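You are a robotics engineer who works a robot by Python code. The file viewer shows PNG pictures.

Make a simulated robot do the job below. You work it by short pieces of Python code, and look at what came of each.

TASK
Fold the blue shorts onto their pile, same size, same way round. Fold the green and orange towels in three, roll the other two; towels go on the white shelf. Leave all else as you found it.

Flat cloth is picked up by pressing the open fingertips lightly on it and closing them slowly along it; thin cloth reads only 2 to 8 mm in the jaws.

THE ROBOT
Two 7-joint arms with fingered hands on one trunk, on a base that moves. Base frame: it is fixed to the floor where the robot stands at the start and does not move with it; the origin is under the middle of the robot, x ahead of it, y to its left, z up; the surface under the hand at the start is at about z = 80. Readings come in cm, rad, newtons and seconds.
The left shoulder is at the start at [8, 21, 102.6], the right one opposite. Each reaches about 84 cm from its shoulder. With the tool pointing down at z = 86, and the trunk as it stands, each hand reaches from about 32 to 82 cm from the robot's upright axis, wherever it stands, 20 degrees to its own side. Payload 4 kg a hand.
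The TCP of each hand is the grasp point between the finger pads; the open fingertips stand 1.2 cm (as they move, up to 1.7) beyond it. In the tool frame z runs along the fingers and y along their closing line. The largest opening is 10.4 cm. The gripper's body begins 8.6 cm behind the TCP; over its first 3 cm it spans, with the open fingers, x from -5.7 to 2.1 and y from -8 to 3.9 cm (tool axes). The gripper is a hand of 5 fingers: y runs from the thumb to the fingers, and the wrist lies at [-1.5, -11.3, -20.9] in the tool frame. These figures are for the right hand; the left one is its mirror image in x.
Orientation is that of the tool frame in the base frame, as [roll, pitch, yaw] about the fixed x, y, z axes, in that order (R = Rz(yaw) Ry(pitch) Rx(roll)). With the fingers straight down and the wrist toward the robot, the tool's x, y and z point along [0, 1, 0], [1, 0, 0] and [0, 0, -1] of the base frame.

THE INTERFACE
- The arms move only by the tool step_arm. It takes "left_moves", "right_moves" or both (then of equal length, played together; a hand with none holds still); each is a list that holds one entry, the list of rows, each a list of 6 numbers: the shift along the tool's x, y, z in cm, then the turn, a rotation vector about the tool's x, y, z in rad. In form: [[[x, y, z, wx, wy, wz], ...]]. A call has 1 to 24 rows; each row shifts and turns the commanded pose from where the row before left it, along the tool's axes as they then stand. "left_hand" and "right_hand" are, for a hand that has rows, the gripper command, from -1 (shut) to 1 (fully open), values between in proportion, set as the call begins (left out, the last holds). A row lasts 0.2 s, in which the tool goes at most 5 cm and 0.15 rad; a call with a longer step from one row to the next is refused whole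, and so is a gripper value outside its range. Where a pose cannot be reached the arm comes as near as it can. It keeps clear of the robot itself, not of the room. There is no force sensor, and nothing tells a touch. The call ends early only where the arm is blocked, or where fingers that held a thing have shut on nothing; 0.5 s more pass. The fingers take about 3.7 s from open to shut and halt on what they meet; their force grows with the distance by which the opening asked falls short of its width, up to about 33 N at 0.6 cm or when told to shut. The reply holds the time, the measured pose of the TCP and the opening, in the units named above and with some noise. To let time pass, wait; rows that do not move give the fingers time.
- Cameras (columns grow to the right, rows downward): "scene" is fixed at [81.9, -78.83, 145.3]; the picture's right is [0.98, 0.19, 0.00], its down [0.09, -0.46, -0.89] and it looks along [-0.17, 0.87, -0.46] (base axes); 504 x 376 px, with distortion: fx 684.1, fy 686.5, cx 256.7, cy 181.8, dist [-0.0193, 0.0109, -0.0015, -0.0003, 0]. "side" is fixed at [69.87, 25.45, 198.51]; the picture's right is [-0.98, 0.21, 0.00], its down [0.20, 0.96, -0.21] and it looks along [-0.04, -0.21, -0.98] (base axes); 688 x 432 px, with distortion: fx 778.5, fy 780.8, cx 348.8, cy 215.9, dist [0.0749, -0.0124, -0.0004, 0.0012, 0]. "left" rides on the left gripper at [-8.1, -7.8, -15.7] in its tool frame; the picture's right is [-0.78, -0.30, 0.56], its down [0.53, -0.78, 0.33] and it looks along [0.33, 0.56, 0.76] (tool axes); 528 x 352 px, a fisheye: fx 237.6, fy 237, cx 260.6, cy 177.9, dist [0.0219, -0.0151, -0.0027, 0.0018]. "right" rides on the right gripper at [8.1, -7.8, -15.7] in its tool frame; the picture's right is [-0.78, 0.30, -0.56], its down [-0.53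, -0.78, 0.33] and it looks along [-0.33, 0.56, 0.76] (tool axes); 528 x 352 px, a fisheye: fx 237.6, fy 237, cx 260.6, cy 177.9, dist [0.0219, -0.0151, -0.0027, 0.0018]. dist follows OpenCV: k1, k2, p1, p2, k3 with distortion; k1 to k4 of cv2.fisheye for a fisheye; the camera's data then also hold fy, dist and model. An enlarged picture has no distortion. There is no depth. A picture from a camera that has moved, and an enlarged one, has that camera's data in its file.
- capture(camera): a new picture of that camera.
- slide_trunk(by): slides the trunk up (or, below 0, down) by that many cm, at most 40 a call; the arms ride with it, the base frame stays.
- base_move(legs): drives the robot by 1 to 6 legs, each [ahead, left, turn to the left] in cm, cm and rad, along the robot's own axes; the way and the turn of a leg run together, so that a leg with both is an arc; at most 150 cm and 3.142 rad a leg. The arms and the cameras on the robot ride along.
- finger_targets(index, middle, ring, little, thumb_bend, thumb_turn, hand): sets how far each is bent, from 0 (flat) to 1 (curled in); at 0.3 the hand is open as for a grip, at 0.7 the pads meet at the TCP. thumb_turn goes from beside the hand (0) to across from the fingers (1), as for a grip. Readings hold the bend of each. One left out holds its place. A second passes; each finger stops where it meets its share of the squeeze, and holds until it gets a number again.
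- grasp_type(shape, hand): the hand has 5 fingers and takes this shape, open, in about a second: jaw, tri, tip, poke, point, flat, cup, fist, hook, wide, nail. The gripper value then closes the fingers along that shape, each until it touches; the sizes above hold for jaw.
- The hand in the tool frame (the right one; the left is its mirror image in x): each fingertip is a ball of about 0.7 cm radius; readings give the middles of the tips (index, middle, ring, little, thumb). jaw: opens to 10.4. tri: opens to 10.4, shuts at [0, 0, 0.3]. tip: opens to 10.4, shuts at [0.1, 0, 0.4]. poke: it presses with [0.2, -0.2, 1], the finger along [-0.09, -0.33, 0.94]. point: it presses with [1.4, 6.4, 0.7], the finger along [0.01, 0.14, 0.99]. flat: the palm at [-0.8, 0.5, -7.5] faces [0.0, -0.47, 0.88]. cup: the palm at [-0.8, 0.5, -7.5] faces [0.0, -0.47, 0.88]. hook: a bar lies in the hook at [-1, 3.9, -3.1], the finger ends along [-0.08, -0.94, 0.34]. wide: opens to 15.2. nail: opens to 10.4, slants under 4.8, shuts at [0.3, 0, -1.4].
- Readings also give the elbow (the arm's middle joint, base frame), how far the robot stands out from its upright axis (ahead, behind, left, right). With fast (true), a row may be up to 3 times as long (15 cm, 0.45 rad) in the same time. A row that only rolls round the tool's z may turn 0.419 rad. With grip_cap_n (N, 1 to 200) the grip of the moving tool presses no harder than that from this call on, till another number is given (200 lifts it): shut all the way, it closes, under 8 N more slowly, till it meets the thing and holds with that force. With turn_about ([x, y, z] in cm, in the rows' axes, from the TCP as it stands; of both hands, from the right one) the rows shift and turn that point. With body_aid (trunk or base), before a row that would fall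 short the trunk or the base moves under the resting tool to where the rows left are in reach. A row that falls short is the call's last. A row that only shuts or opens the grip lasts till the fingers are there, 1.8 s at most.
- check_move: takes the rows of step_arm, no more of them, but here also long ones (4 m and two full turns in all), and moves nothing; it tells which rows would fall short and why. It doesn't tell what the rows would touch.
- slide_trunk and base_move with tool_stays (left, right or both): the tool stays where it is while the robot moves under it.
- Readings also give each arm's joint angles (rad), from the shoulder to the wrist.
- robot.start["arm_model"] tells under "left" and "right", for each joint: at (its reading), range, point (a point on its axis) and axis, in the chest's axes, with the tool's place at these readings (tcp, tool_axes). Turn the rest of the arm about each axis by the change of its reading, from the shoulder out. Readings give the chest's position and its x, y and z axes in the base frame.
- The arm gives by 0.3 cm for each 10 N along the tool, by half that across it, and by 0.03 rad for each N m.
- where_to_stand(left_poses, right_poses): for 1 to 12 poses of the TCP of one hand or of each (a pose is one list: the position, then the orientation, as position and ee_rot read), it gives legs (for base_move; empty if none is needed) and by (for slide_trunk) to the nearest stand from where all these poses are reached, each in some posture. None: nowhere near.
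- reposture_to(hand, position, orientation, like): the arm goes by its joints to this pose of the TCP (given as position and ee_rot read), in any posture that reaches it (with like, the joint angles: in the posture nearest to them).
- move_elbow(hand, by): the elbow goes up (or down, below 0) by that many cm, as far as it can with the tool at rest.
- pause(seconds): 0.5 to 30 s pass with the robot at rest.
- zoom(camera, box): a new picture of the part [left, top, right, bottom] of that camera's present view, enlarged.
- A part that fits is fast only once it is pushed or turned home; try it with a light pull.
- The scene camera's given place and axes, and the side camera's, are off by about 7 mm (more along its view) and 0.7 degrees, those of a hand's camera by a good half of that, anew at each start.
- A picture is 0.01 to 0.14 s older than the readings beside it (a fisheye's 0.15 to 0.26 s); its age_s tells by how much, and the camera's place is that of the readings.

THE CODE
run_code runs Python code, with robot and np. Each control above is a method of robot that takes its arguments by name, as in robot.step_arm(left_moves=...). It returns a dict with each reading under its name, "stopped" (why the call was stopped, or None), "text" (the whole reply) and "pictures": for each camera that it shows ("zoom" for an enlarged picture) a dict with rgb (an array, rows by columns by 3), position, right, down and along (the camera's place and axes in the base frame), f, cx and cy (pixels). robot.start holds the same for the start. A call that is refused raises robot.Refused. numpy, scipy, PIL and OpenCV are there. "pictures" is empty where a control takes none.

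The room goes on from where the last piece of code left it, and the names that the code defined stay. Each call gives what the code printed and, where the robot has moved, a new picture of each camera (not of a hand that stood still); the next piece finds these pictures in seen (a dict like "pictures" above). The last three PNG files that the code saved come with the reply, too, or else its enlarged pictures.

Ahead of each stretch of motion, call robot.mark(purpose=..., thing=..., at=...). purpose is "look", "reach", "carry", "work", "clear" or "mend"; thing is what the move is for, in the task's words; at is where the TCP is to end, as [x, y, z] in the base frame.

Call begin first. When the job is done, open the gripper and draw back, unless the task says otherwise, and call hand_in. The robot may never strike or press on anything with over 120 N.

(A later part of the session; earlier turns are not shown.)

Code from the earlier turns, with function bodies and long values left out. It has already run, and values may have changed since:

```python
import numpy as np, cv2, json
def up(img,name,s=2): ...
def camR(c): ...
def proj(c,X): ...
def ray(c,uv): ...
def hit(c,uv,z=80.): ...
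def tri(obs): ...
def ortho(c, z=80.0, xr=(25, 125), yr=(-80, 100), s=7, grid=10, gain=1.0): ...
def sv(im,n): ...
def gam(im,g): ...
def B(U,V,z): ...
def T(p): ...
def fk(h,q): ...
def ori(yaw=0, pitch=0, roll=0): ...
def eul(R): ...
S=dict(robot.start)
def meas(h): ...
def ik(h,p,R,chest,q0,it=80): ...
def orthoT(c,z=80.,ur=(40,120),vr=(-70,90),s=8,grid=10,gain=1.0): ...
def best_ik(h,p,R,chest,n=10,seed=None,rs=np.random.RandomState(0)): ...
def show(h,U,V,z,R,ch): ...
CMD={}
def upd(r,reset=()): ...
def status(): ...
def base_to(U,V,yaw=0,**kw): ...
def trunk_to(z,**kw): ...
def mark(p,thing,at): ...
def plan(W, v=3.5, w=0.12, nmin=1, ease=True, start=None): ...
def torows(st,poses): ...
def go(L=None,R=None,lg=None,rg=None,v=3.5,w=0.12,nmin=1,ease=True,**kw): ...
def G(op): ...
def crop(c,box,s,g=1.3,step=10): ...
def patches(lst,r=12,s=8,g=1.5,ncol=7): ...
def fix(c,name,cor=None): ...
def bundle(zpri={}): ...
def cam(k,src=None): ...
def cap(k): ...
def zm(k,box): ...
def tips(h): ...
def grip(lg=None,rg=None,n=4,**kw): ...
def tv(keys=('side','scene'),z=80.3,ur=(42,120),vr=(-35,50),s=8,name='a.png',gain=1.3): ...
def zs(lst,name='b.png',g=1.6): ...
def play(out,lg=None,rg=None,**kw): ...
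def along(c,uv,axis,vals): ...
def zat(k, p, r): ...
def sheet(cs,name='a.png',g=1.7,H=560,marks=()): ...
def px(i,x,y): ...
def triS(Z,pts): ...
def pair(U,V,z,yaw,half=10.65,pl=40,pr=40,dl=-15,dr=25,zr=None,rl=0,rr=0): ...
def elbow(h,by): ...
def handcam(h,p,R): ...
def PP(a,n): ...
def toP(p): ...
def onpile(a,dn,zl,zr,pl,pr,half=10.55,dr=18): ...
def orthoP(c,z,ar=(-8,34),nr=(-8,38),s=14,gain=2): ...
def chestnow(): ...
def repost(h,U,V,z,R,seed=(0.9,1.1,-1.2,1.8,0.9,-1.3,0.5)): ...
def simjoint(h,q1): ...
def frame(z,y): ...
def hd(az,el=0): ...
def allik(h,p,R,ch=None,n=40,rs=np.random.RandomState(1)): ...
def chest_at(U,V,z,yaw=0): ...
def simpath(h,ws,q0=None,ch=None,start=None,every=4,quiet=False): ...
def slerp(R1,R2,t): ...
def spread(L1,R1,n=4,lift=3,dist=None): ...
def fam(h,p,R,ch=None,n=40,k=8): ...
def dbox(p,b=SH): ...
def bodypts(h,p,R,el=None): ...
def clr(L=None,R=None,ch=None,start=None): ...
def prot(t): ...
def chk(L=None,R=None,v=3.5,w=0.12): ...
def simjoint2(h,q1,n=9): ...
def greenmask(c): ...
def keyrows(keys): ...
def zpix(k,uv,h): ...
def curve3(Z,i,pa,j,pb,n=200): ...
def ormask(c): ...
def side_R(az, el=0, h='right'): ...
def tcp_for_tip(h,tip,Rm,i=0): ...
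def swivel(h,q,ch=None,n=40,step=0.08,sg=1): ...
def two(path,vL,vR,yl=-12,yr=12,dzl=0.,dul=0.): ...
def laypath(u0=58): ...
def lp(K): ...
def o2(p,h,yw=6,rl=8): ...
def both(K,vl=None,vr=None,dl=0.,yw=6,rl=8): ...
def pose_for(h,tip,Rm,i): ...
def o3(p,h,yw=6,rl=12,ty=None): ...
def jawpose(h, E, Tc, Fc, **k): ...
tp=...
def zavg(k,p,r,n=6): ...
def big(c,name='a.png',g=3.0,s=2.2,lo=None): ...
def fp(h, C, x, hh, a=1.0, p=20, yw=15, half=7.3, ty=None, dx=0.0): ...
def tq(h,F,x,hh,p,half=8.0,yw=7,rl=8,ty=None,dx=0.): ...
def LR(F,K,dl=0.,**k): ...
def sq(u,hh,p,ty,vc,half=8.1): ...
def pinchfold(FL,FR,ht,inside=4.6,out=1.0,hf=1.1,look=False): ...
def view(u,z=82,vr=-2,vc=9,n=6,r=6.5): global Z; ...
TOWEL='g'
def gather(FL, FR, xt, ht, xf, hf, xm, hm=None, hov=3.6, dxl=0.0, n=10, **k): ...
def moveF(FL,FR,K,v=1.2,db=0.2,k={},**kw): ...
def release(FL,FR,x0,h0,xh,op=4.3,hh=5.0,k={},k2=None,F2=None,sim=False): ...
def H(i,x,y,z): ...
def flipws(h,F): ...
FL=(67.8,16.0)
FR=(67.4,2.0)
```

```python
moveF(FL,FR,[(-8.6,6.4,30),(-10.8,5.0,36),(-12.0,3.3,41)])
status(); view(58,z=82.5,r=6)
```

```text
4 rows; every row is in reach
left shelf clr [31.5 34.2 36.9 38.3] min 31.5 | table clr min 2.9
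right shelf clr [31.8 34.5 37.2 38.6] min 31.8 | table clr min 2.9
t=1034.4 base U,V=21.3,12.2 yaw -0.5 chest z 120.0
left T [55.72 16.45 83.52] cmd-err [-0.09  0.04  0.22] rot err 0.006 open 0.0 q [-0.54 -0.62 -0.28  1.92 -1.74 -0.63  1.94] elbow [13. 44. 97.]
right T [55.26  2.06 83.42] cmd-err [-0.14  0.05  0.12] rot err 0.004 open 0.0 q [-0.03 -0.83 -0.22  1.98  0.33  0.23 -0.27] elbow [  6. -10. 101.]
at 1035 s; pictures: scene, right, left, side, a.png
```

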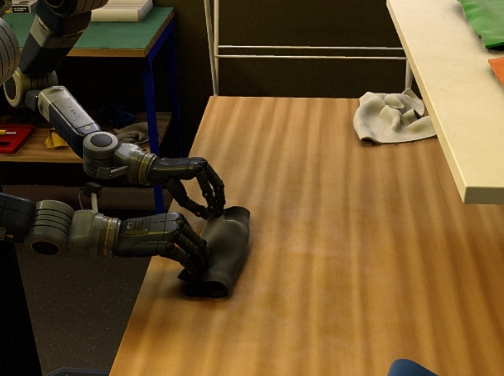

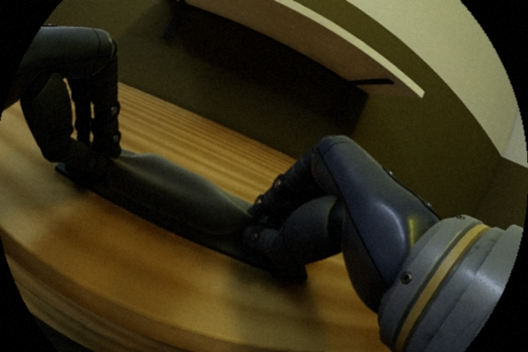

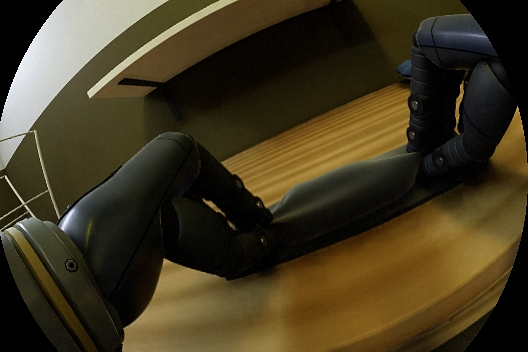

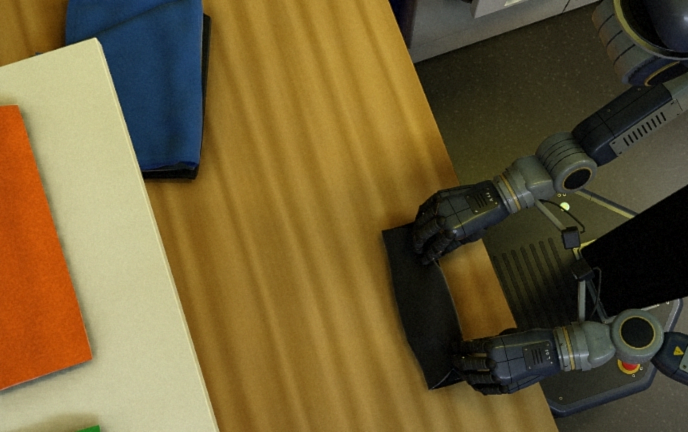

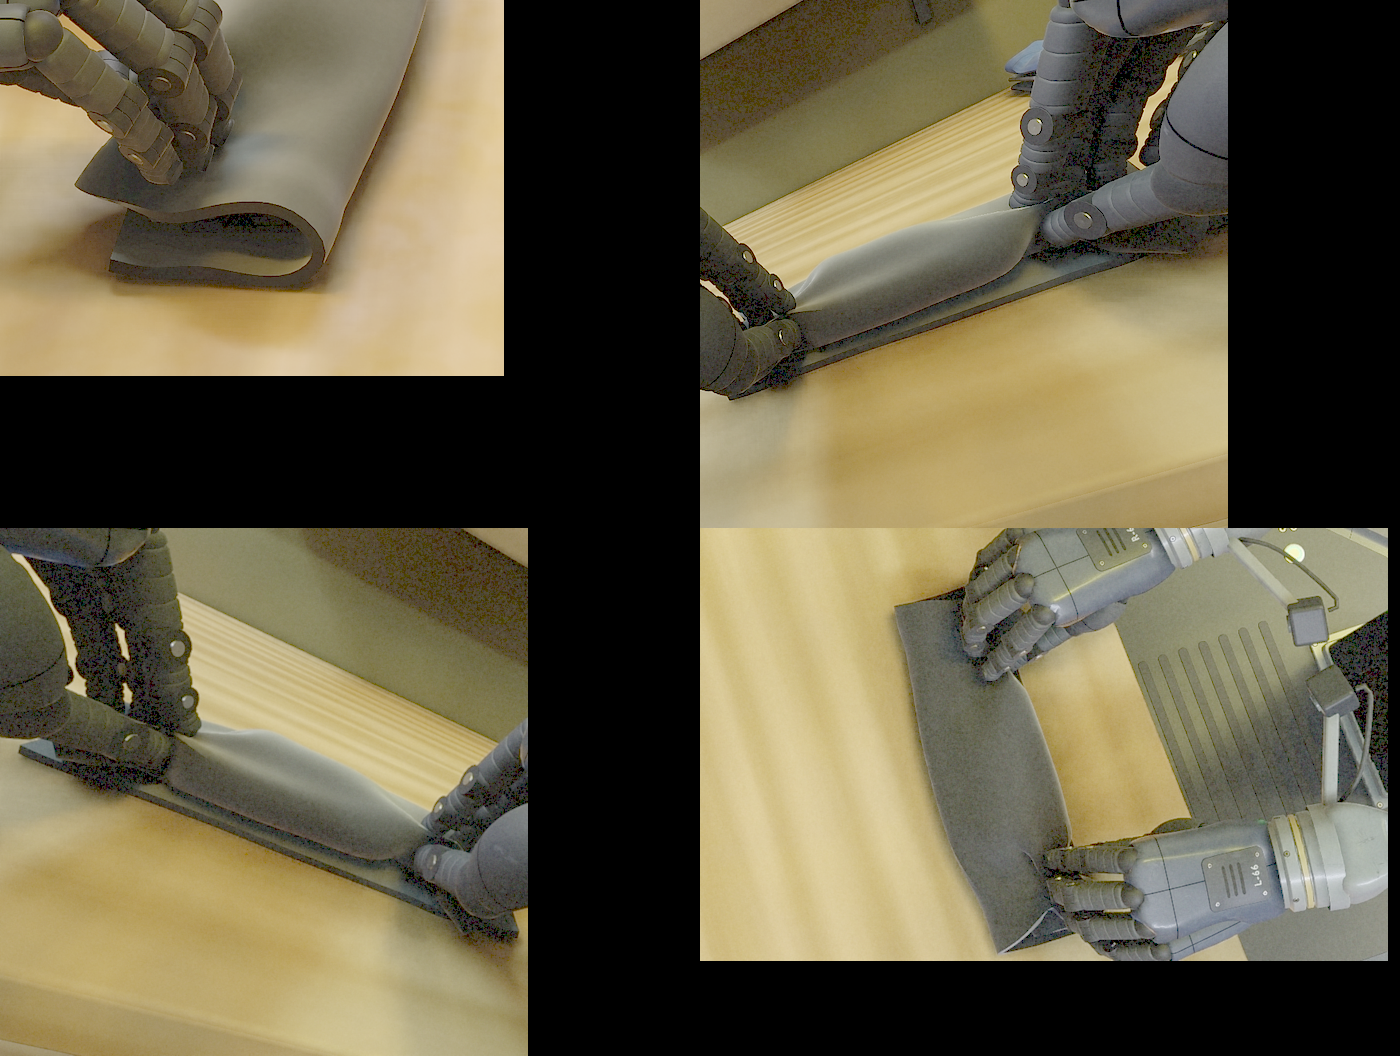

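```python
mark('clear','dark grey towel',(57.8,2.3,87))
release(FL,FR,-12.0,3.3,-10.0,op=7.5,hh=6.8)
status(); view(58,z=82.5,r=6)
tv(('side','left','right','scene'),z=81.7,ur=(46,70),vr=(-8,26),s=16,gain=2.5,name='b.png')
```

```text
8 rows; every row is in reach
left shelf clr [38.7 39.1 38.4 37.4 36.2 35.1 32.8 31.1] min 31.1 | table clr min 3.6
right shelf clr [39.1 39.5 38.8 37.7 36.6 35.5 33.1 31.5] min 31.5 | table clr min 3.6
t=1037.9 base U,V=21.3,12.2 yaw -0.5 chest z 120.0
left T [57.81 16.36 87.24] cmd-err [0.01 0.12 0.1 ] rot err 0.006 open 7.62 q [-0.44 -0.09 -0.06  2.2  -0.08 -1.42  0.44] elbow [25. 36. 90.]
right T [57.34  2.14 87.21] cmd-err [-0.06  0.03  0.07] rot err 0.004 open 7.59 q [ 0.5  -0.25 -0.64  2.27  0.03 -1.4   0.06] elbow [21. -5. 91.]
at 1038 s; pictures: scene, right, left, side, a.png, b.png
```

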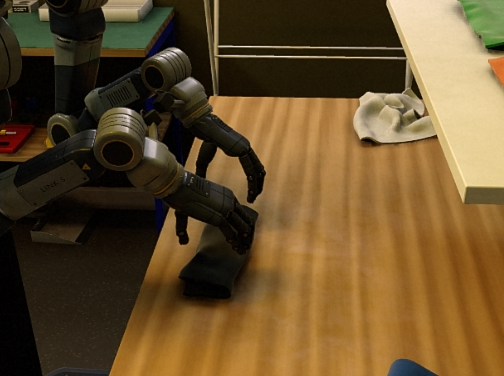

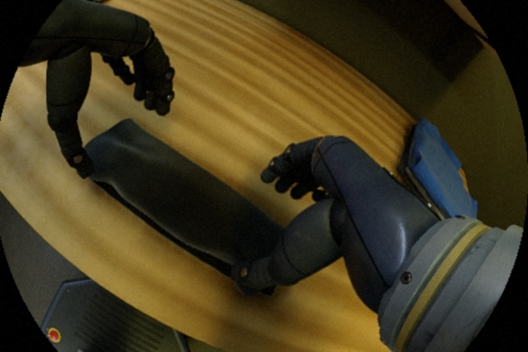

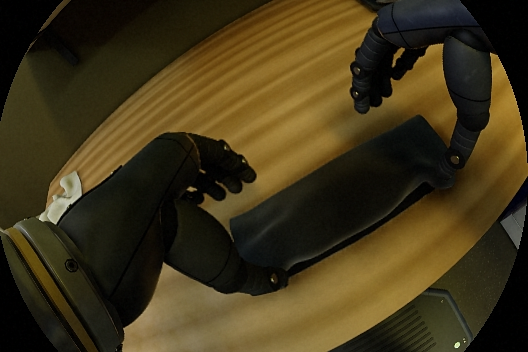

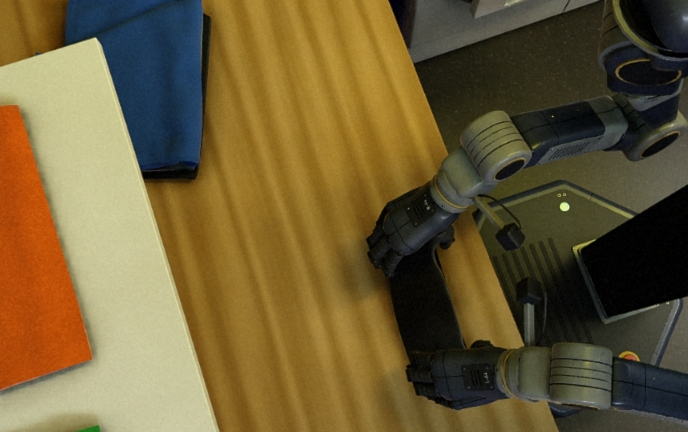

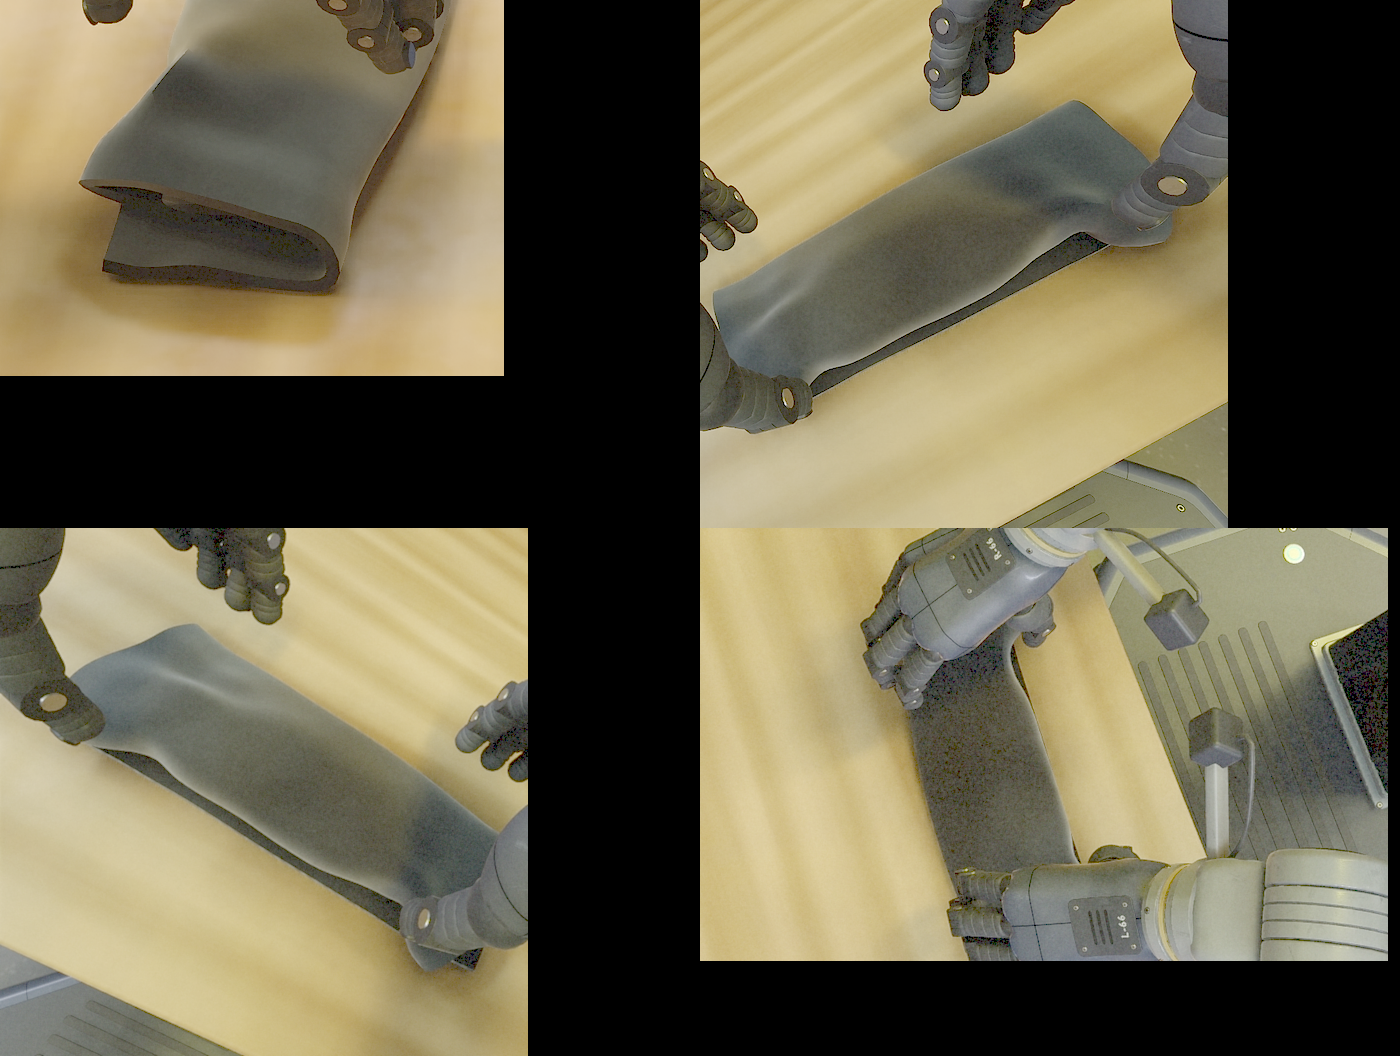

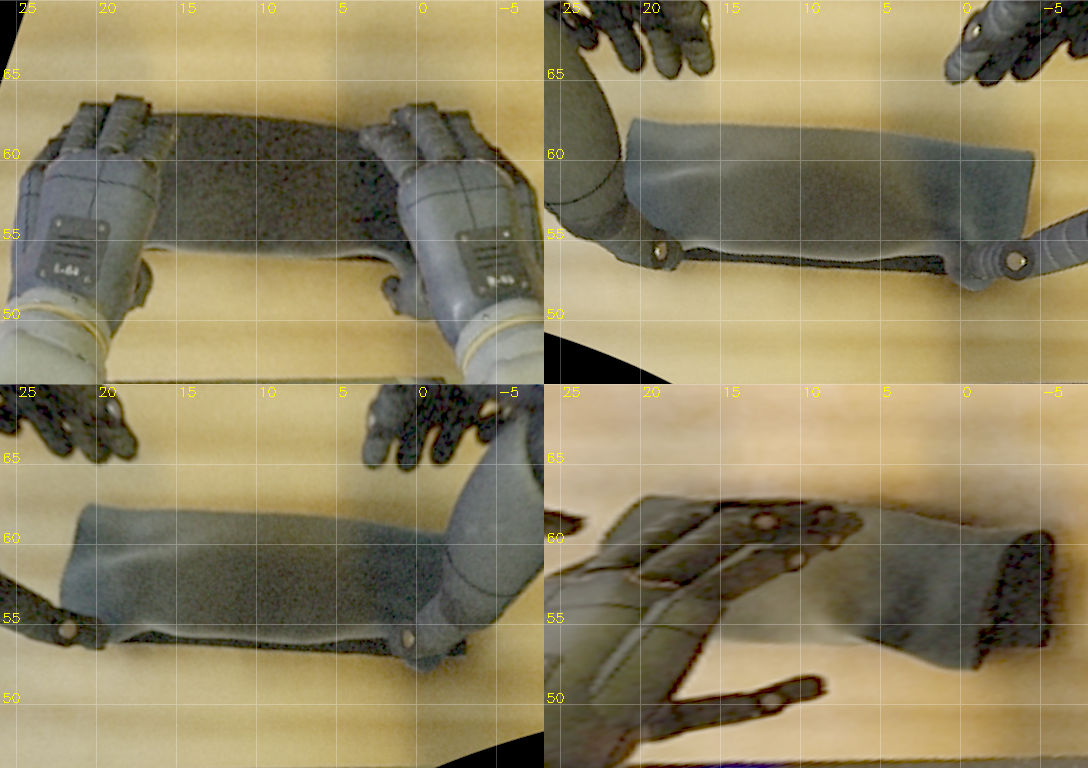

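```python
TY=-3.5
FL=(62.3,15.3); FR=(61.5,3.0)
k=dict(yw=8,rl=12)
def across(FL,FR,xt,ht,xf,hf,hm,op2,hov=3.4,n=12,p2=0,xm=None,**k):
    op=np.hypot(xf-xt,ht-hf)-1.4; xm=(xt+xf)/2 if xm is None else xm
    Ls=[jawpose('left',FL,(xt-0.1,ht+hov),(xf+0.1,hf+hov),**k)[0],jawpose('left',FL,(xt,ht),(xf,hf),**k)[0]]
    Rs=[jawpose('right',FR,(xt-0.1,ht+hov),(xf+0.1,hf+hov),**k)[0],jawpose('right',FR,(xt,ht),(xf,hf+0.05),**k)[0]]
    L2=[tp('left',FL,xm,hm,p2,**k)]; R2=[tp('right',FR,xm,hm,p2,**k)]
    if not(chk(L=Ls+L2,R=Rs+R2) and clr(L=Ls+L2,R=Rs+R2)>2): return False
    mark('reach','dark grey towel' if TOWEL=='g' else 'white towel',R2[-1][:3])
    go(L=Ls,R=Rs,v=1.0,lg=G(op+0.15),rg=G(op+0.15))
    print(tips('left')[[1,4]],tips('right')[[1,4]],S['left_opening'],S['right_opening'])
    go(L=L2,R=R2,nmin=n,ease=False,lg=G(op2),rg=G(op2)); print('open',S['left_opening'],S['right_opening'])
    return True
across(FL,FR,-8.8,2.45,1.1,1.35,2.35,2.0,p2=-5,**k)
status(); print(tips('left'),tips('right')); view(58,z=82.5,r=6)
```

```text
4 rows; every row is in reach
left shelf clr [30.8 30.3 31.9 32.3] min 30.3 | table clr min 3.6
right shelf clr [31.3 31.4 33.  33.3] min 31.3 | table clr min 3.6
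[[63.48 15.59 81.11]
 [53.36 16.77 82.48]] [[62.59  2.68 81.2 ]
 [52.42  2.8  82.59]] 8.88 8.76
open 0.95 1.26
t=1043.3 base U,V=21.3,12.2 yaw -0.5 chest z 120.0
left T [58.41 15.56 82.44] cmd-err [-0.04  0.03  0.09] rot err 0.005 open 0.95 q [-0.41 -0.06 -0.03  2.03  0.04 -1.38  0.31] elbow [26. 35. 90.]
right T [57.66  3.31 82.47] cmd-err [0.01 0.07 0.12] rot err 0.005 open 1.26 q [ 0.49 -0.22 -0.66  2.11  0.03 -1.37  0.09] elbow [21. -6. 91.]
[[59.36 14.6  82.08]
 [59.56 16.36 81.69]
 [59.41 18.02 81.73]
 [59.96 19.73 82.67]
 [56.42 15.88 82.33]] [[58.72  4.05 82.11]
 [58.74  2.41 81.75]
 [58.36  0.79 81.85]
 [58.87 -1.07 82.74]
 [55.85  3.22 82.35]]
at 1043 s; pictures: scene, right, left, side, a.png
```

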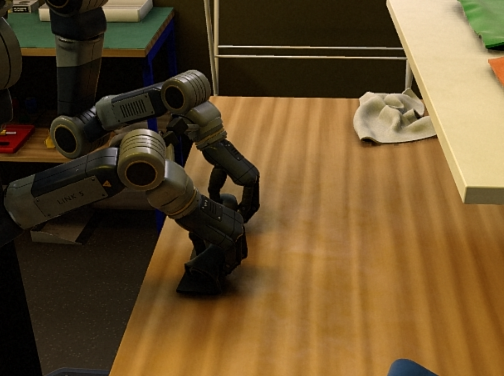

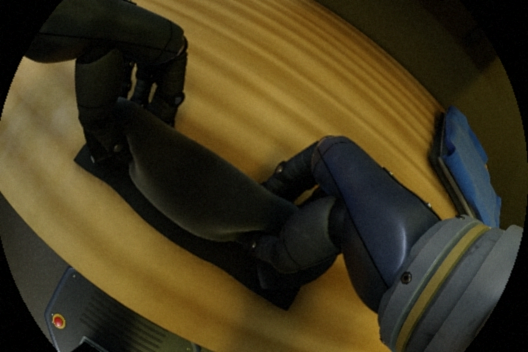

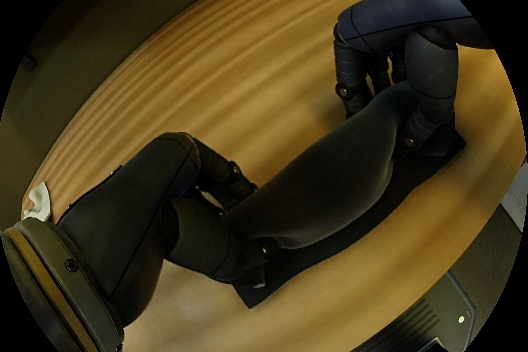

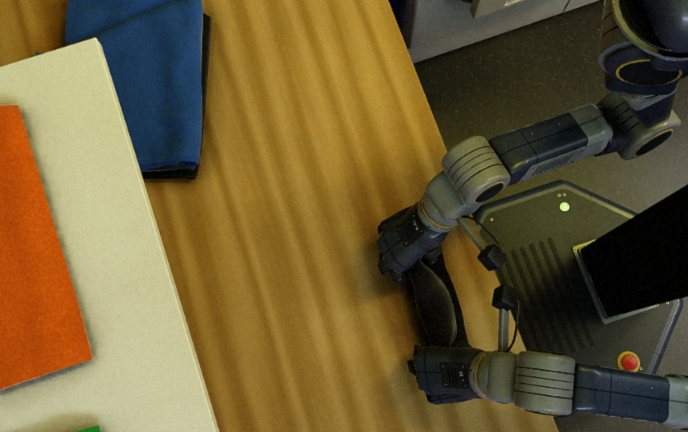

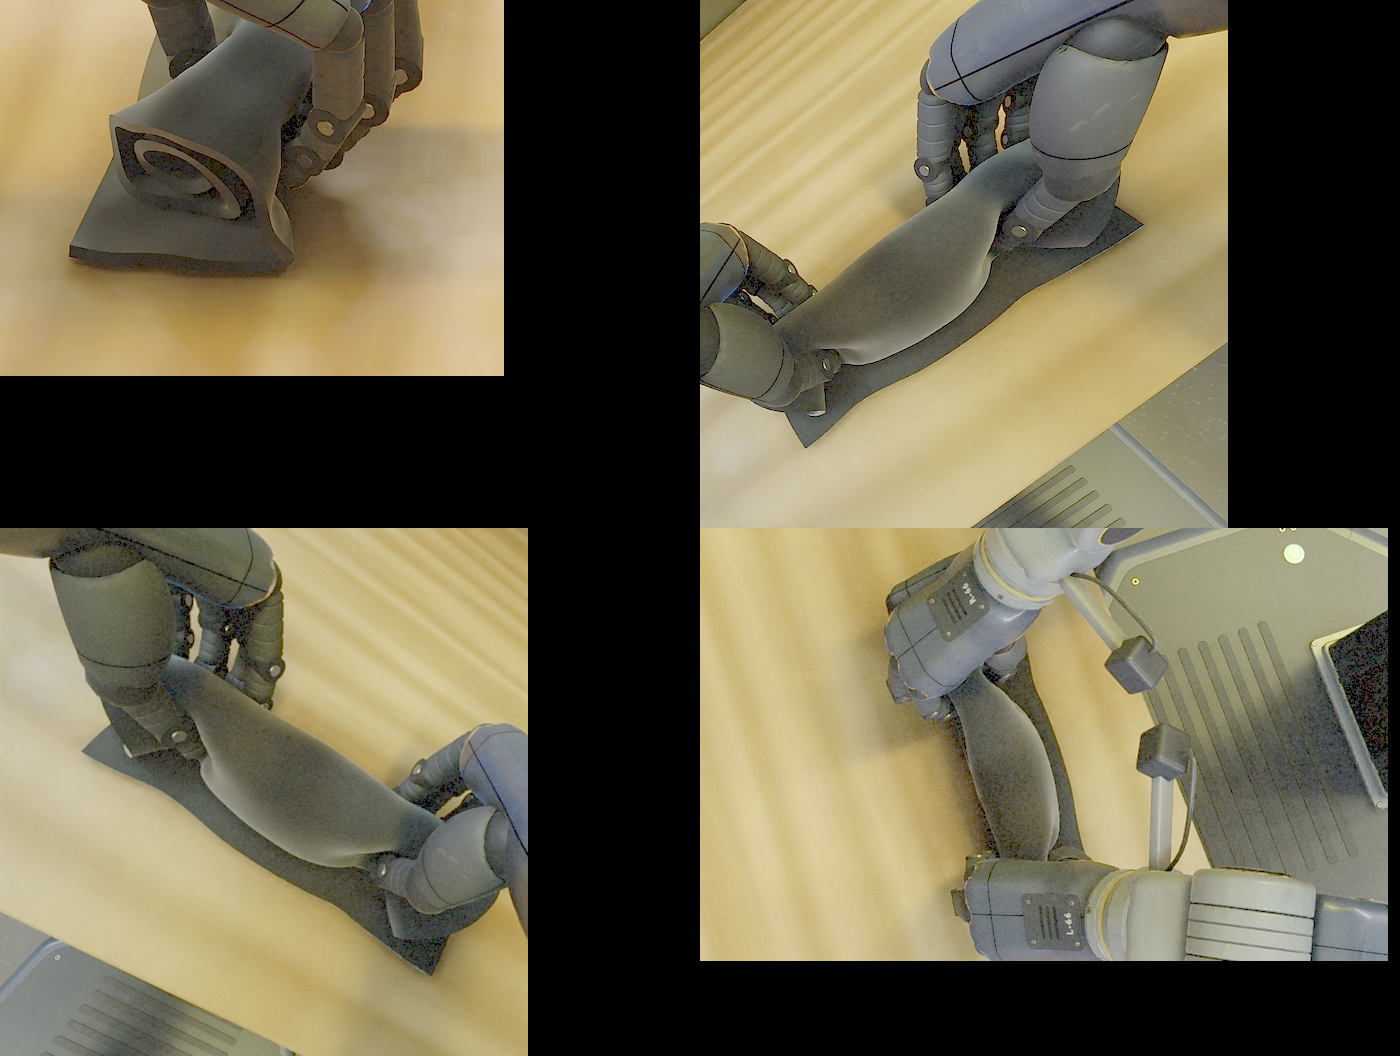

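```python
k=dict(yw=8,rl=12)
Ls=[(58.3,15.55,85,o3(3,'left',ty=-3,**k)),(59.5,15.55,93,o3(25,'left',ty=0,**k))]
Rs=[(57.7,3.25,85,o3(3,'right',ty=-3,**k)),(59.5,3.25,93,o3(25,'right',ty=0,**k))]
if chk(L=Ls,R=Rs):
    mark('carry','dark grey towel',(91.5,17,118))
    go(L=Ls,R=Rs,v=1.6,w=0.09)
status(); view(59,z=91,r=8)
```

```text
6 rows; every row is in reach
t=1045.6 base U,V=21.3,12.2 yaw -0.5 chest z 120.0
left T [59.42 15.6  93.12] cmd-err [-0.08  0.05  0.12] rot err 0.006 open 0.84 q [-0.49 -0.3  -0.2   2.31 -0.5  -1.    0.68] elbow [20. 39. 92.]
right T [59.49  3.35 93.14] cmd-err [-0.01  0.1   0.14] rot err 0.005 open 1.26 q [ 0.39 -0.54 -0.56  2.38  0.   -0.84 -0.08] elbow [13. -3. 95.]
at 1047 s; pictures: scene, right, left, side, a.png
```

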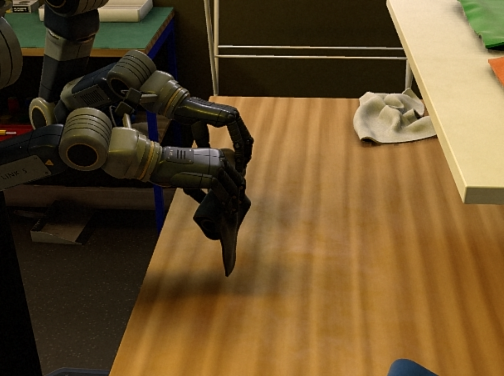

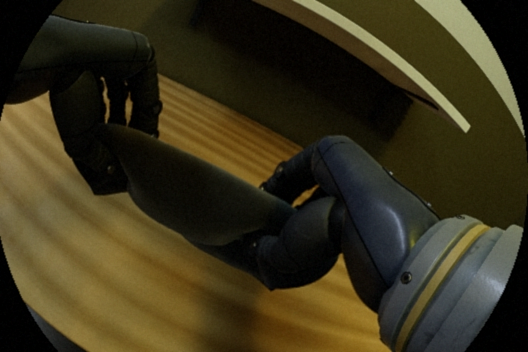

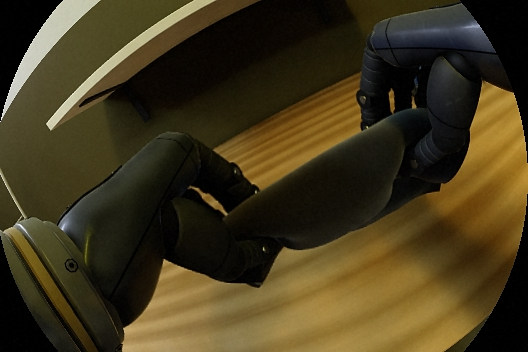

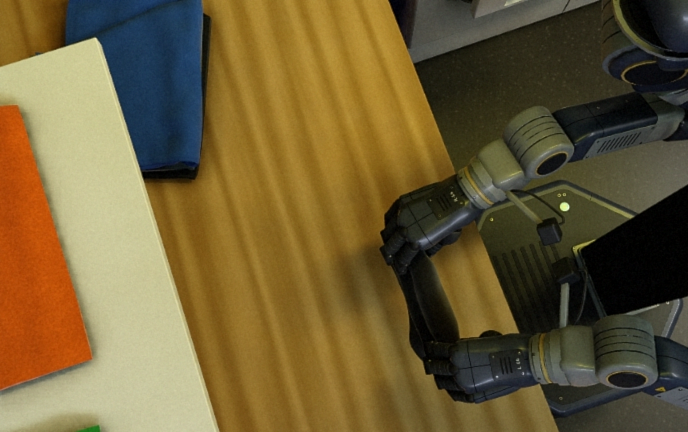

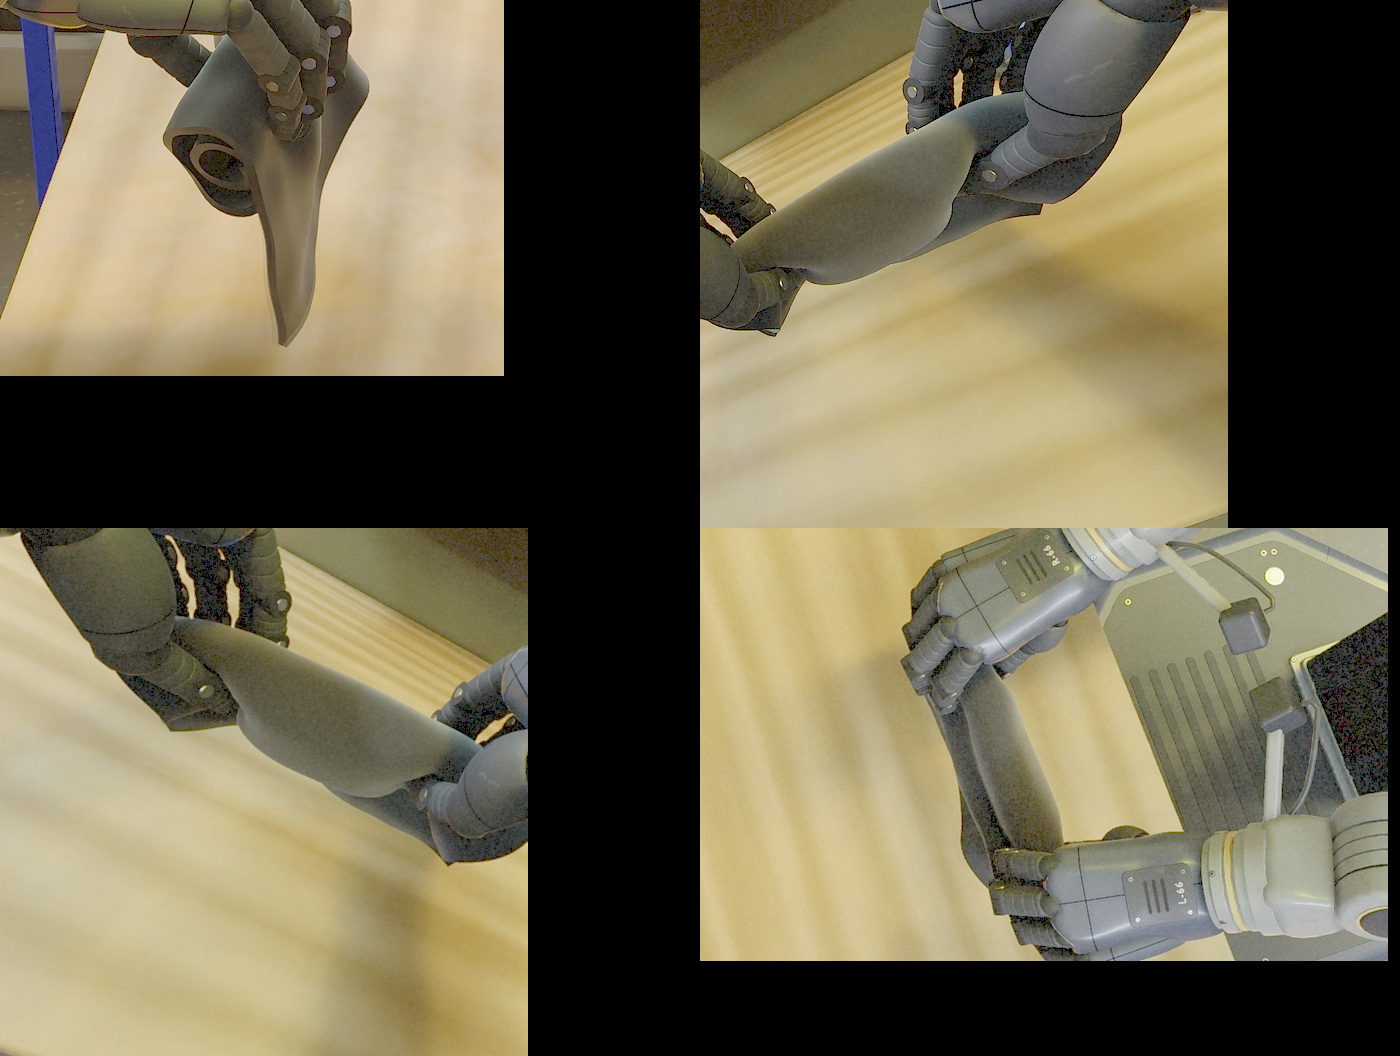

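```python
def shelfws(h,Vc,half=6.15,Uc=92.6):
    s=1 if h=='left' else -1; V=Vc+s*half
    O=lambda p:o3(p,h,ty=0,**k)
    return [(76,V,124.5,O(35)),(85,V,127.5,O(46)),(89.0,V,125.5,O(50)),(90.8,V,122.8,O(50)),(Uc+0.3,V,120.0,O(50)),(Uc,V,118.4,O(50))]
for cz in (138,142,146):
    ch=chest_at(31.5,25,cz); print('chest',cz)
    for h in('left','right'):
        p,R_=CMD[h]; st=(p+B(10.2,12.8,0)-B(0,0,0)+[0,0,cz-120],R_)
        ws=shelfws(h,23)
        q,mm,me=simpath(h,ws,ch=ch,start=st,every=5); print(h,'margin %.2f err %.1f'%(mm,me))
```

```text
chest 138
  [ 70.  28. 113.] [-0.49 -0.24 -0.2   2.33 -0.48 -1.06  0.65] e0.0 elbow [ 31.  51. 109.]
  [ 78.  29. 125.] [-0.41  0.25 -0.14  2.31 -0.34 -1.3   0.44] e0.0 elbow [ 44.  44. 108.]
  [ 91.  29. 122.] [-0.31  0.31 -0.07  1.82 -0.37 -0.65  0.54] e0.0 elbow [ 46.  44. 109.]
  [ 93.  29. 118.] [-0.32  0.27 -0.05  1.72 -0.43 -0.52  0.61] e0.0 elbow [ 45.  44. 109.]
left margin 0.17 err 0.0
  [ 70.  16. 113.] [ 0.42 -0.5  -0.61  2.41 -0.04 -0.89 -0.04] e0.0 elbow [ 25.   9. 112.]
  [ 78.  17. 125.] [ 0.49  0.31 -0.91  2.38 -0.13 -1.31  0.54] e0.0 elbow [ 46.  -1. 109.]
  [ 91.  17. 122.] [ 0.47  0.37 -0.85  1.87 -0.28 -0.68  0.72] e0.0 elbow [ 47.  -2. 110.]
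  [ 93.  17. 118.] [ 0.47  0.32 -0.84  1.77 -0.35 -0.54  0.76] e0.0 elbow [ 46.  -1. 109.]
right margin 0.09 err 0.0
chest 142
  [ 70.  28. 117.] [-0.48 -0.24 -0.2   2.32 -0.48 -1.04  0.65] e0.0 elbow [ 31.  51. 113.]
  [ 81.  29. 127.] [-0.39  0.15 -0.1   2.19 -0.35 -1.02  0.49] e0.0 elbow [ 42.  45. 112.]
  [ 93.  29. 120.] [-0.34  0.24 -0.02  1.66 -0.49 -0.43  0.68] e0.0 elbow [ 44.  44. 112.]
  [ 93.  29. 118.] [-0.35  0.21 -0.    1.65 -0.55 -0.39  0.74] e0.0 elbow [ 43.  45. 112.]
left margin 0.22 err 0.0
  [ 70.  16. 117.] [ 0.42 -0.49 -0.61  2.4  -0.03 -0.88 -0.04] e0.0 elbow [ 25.   9. 116.]
  [ 81.  17. 127.] [ 0.53  0.16 -0.89  2.25 -0.18 -1.01  0.46] e0.0 elbow [ 42.   1. 112.]
  [ 93.  17. 120.] [ 0.45  0.27 -0.8   1.71 -0.4  -0.45  0.78] e0.0 elbow [ 45.  -0. 113.]
  [ 93.  17. 118.] [ 0.45  0.23 -0.79  1.69 -0.44 -0.4   0.79] e0.0 elbow [ 44.   0. 112.]
right margin 0.15 err 0.0
chest 146
  [ 71.  29. 120.] [-0.48 -0.25 -0.19  2.3  -0.47 -1.    0.65] e0.0 elbow [ 31.  51. 117.]
  [ 84.  29. 127.] [-0.39  0.1  -0.07  2.04 -0.41 -0.76  0.57] e0.0 elbow [ 40.  46. 116.]
  [ 93.  29. 118.] [-0.41  0.17  0.06  1.55 -0.77 -0.28  0.96] e0.0 elbow [ 42.  45. 116.]
left margin 0.27 err 0.0
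  [ 71.  16. 120.] [ 0.42 -0.49 -0.6   2.38 -0.02 -0.85 -0.04] e0.0 elbow [ 25.   9. 120.]
  [ 84.  17. 127.] [ 0.55  0.07 -0.87  2.09 -0.21 -0.73  0.44] e0.0 elbow [ 39.   2. 116.]
  [ 93.  17. 118.] [ 0.41  0.17 -0.72  1.6  -0.6  -0.27  0.92] e0.0 elbow [ 42.   1. 116.]
right margin 0.19 err 0.0
at 1047 s; pictures: none, as the robot has not moved
```

```python
mark('carry','dark grey towel',(92.6,16.9,118.4))
trunk_to(141); base_to(31.5,25,0); status()
O=lambda p,h:o3(p,h,ty=0,**k)
Ls=[(76,29.15,123.5,O(35,'left')),(83.5,29.15,126.5,O(46,'left')),(87.6,29.15,125.2,O(50,'left'))]
Rs=[(76,16.85,123.5,O(35,'right')),(83.5,16.85,126.5,O(46,'right')),(87.6,16.85,125.2,O(50,'right'))]
if chk(L=Ls,R=Rs) and clr(L=Ls,R=Rs)>2: go(L=Ls,R=Rs,v=2.2,w=0.09)
status()
Z=[zavg('scene',(89,17,119),10,4),zavg('left',(89,23,119),14,2),zavg('right',(89,23,119),14,2),cap('side')]; sheet(Z,g=2.0)
```

```text
t=1052.0 base U,V=31.4,25.5 yaw 0.2 chest z 140.9
left T [ 69.58  29.36 114.01] cmd-err [0. 0. 0.] rot err 0.000 open 0.84 q [-0.52 -0.3  -0.18  2.31 -0.5  -1.    0.68] elbow [ 30.  52. 113.]
right T [ 69.78  17.14 114.08] cmd-err [0. 0. 0.] rot err 0.000 open 1.26 q [ 0.41 -0.54 -0.57  2.38  0.   -0.84 -0.09] elbow [ 24.  10. 116.]
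9 rows; every row is in reach
left shelf clr [14.4 14.5 14.7 14.9 15.  15.2 14.2 12.  10.7] min 10.7 | table clr min 25.5
right shelf clr [14.2 14.4 14.7 14.9 15.1 15.2 14.2 12.  10.7] min 10.7 | table clr min 25.7
t=1055.5 base U,V=31.4,25.5 yaw 0.2 chest z 140.9
left T [ 87.5   28.91 125.23] cmd-err [-0.1  -0.24  0.03] rot err 0.006 open 0.84 q [-0.38  0.21 -0.08  1.96 -0.46 -0.7   0.6 ] elbow [ 43.  45. 111.]
right T [ 87.52  16.63 125.22] cmd-err [-0.08 -0.22  0.02] rot err 0.004 open 1.23 q [ 0.48  0.19 -0.79  2.03 -0.24 -0.68  0.55] elbow [ 43.   1. 111.]
at 1056 s; pictures: scene, right, left, side, a.png
```

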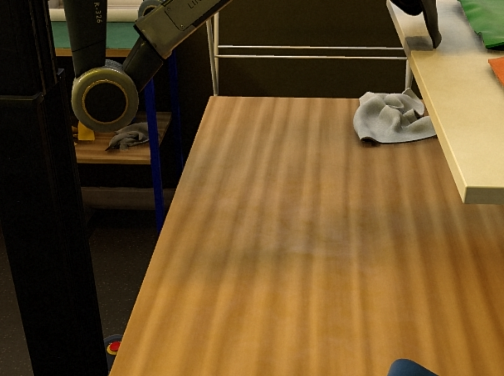

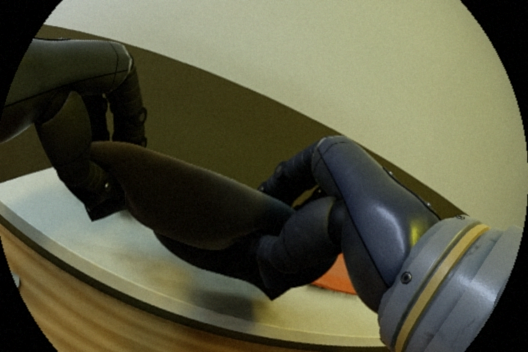

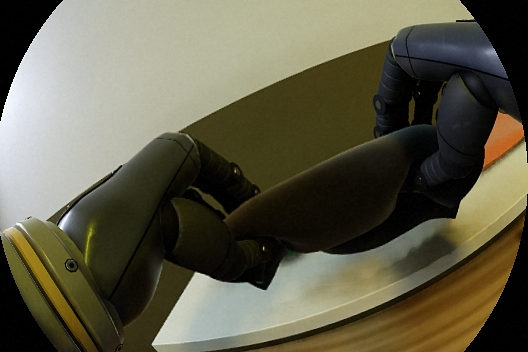

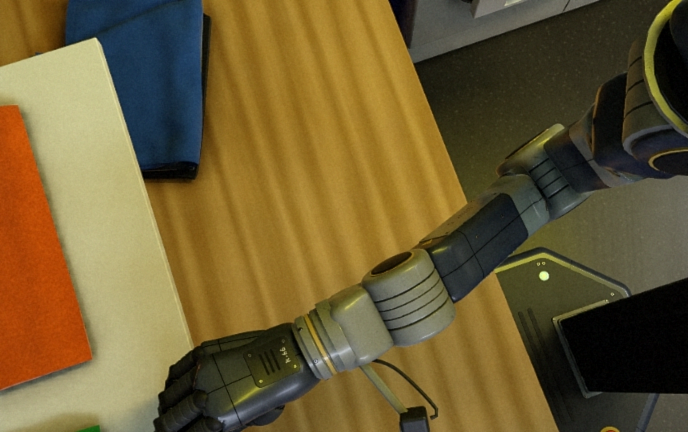

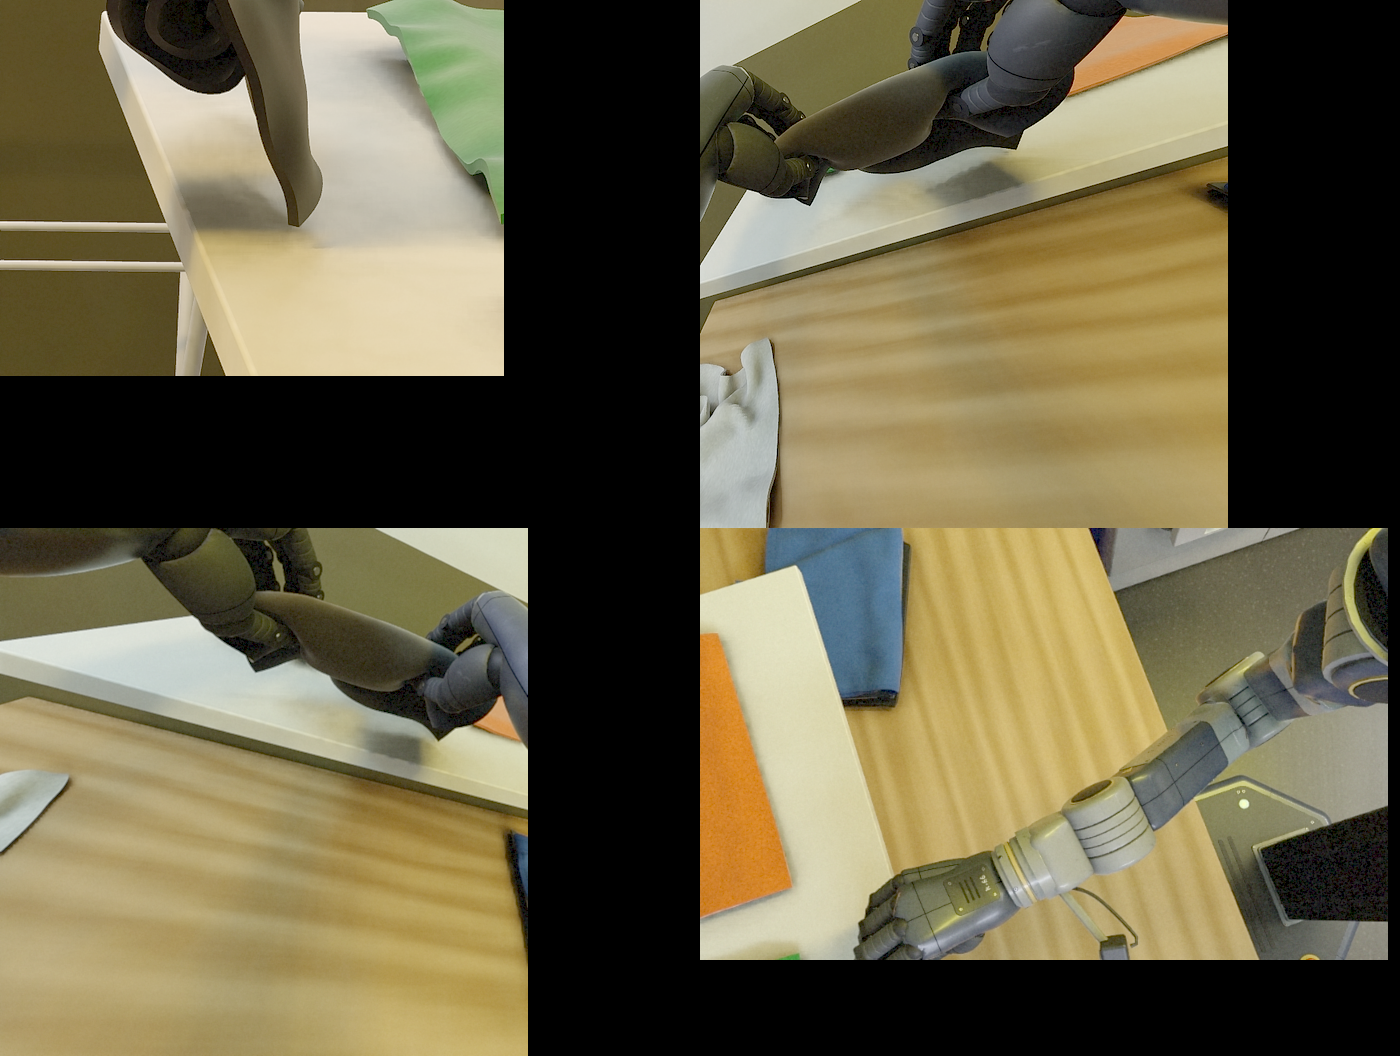

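```python
print(triS(Z,{0:(298,224),1:(1017,149),2:(439,740)}))
print(triS(Z,{1:(810,205),2:(255,672)}))
for uv in [(192,232),(140,105),(253,376)]: print('edge',H(0,*uv,114.8))
for uv in [(370,12),(470,160),(500,222),(440,130)]: print('green',H(0,*uv,115.6))
for i,uv in [(1,(1100,155)),(1,(900,222)),(1,(750,275)),(2,(100,678)),(2,(300,735)),(2,(480,787))]: print('edge',H(i,*uv,114.8))
```

```text
(array([ 90. ,  10.8, 116. ]), [0.13, 0.31, 0.22])
(array([ 88. ,  31.3, 118.5]), [0.01, 0.01])
edge [ 86.7  13.8 114.8]
edge [ 86.5  32.1 114.8]
edge [ 87.   -1.8 114.8]
green [ 98.6  46.8 115.6]
green [ 98.3  21.4 115.6]
green [ 97.7  13.1 115.6]
green [ 97.9  25.8 115.6]
edge [ 87.4   6.7 114.8]
edge [ 86.7  23.6 114.8]
edge [ 85.7  39.5 114.8]
edge [ 86.5  40.9 114.8]
edge [ 86.5  25.3 114.8]
edge [ 86.4   6.2 114.8]
at 1056 s; pictures: none, as the robot has not moved
```

```python
def both(K,Vc,half=6.15,**kw):
    Ls=[(u,Vc+half,z,O(p,'left')) for u,z,p in K]; Rs=[(u,Vc-half,z,O(p,'right')) for u,z,p in K]
    if chk(L=Ls,R=Rs) and clr(L=Ls,R=Rs)>1: return go(L=Ls,R=Rs,**kw)
both([(87.3,123.6,50),(89.3,123.1,50),(91.5,122.0,50)],23,v=0.9)
Z=[zavg('scene',(91,17,118),8,4),zavg('left',(90,23,118),14,2),zavg('right',(90,23,118),14,2)]; sheet(Z,g=2.2)
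```

```text
4 rows; every row is in reach
left shelf clr [9.8 8.5 7.  6.2] min 6.2 | table clr min 25.6
right shelf clr [9.8 8.5 7.  6.2] min 6.2 | table clr min 25.6
at 1058 s; pictures: scene, right, left, side, a.png
```

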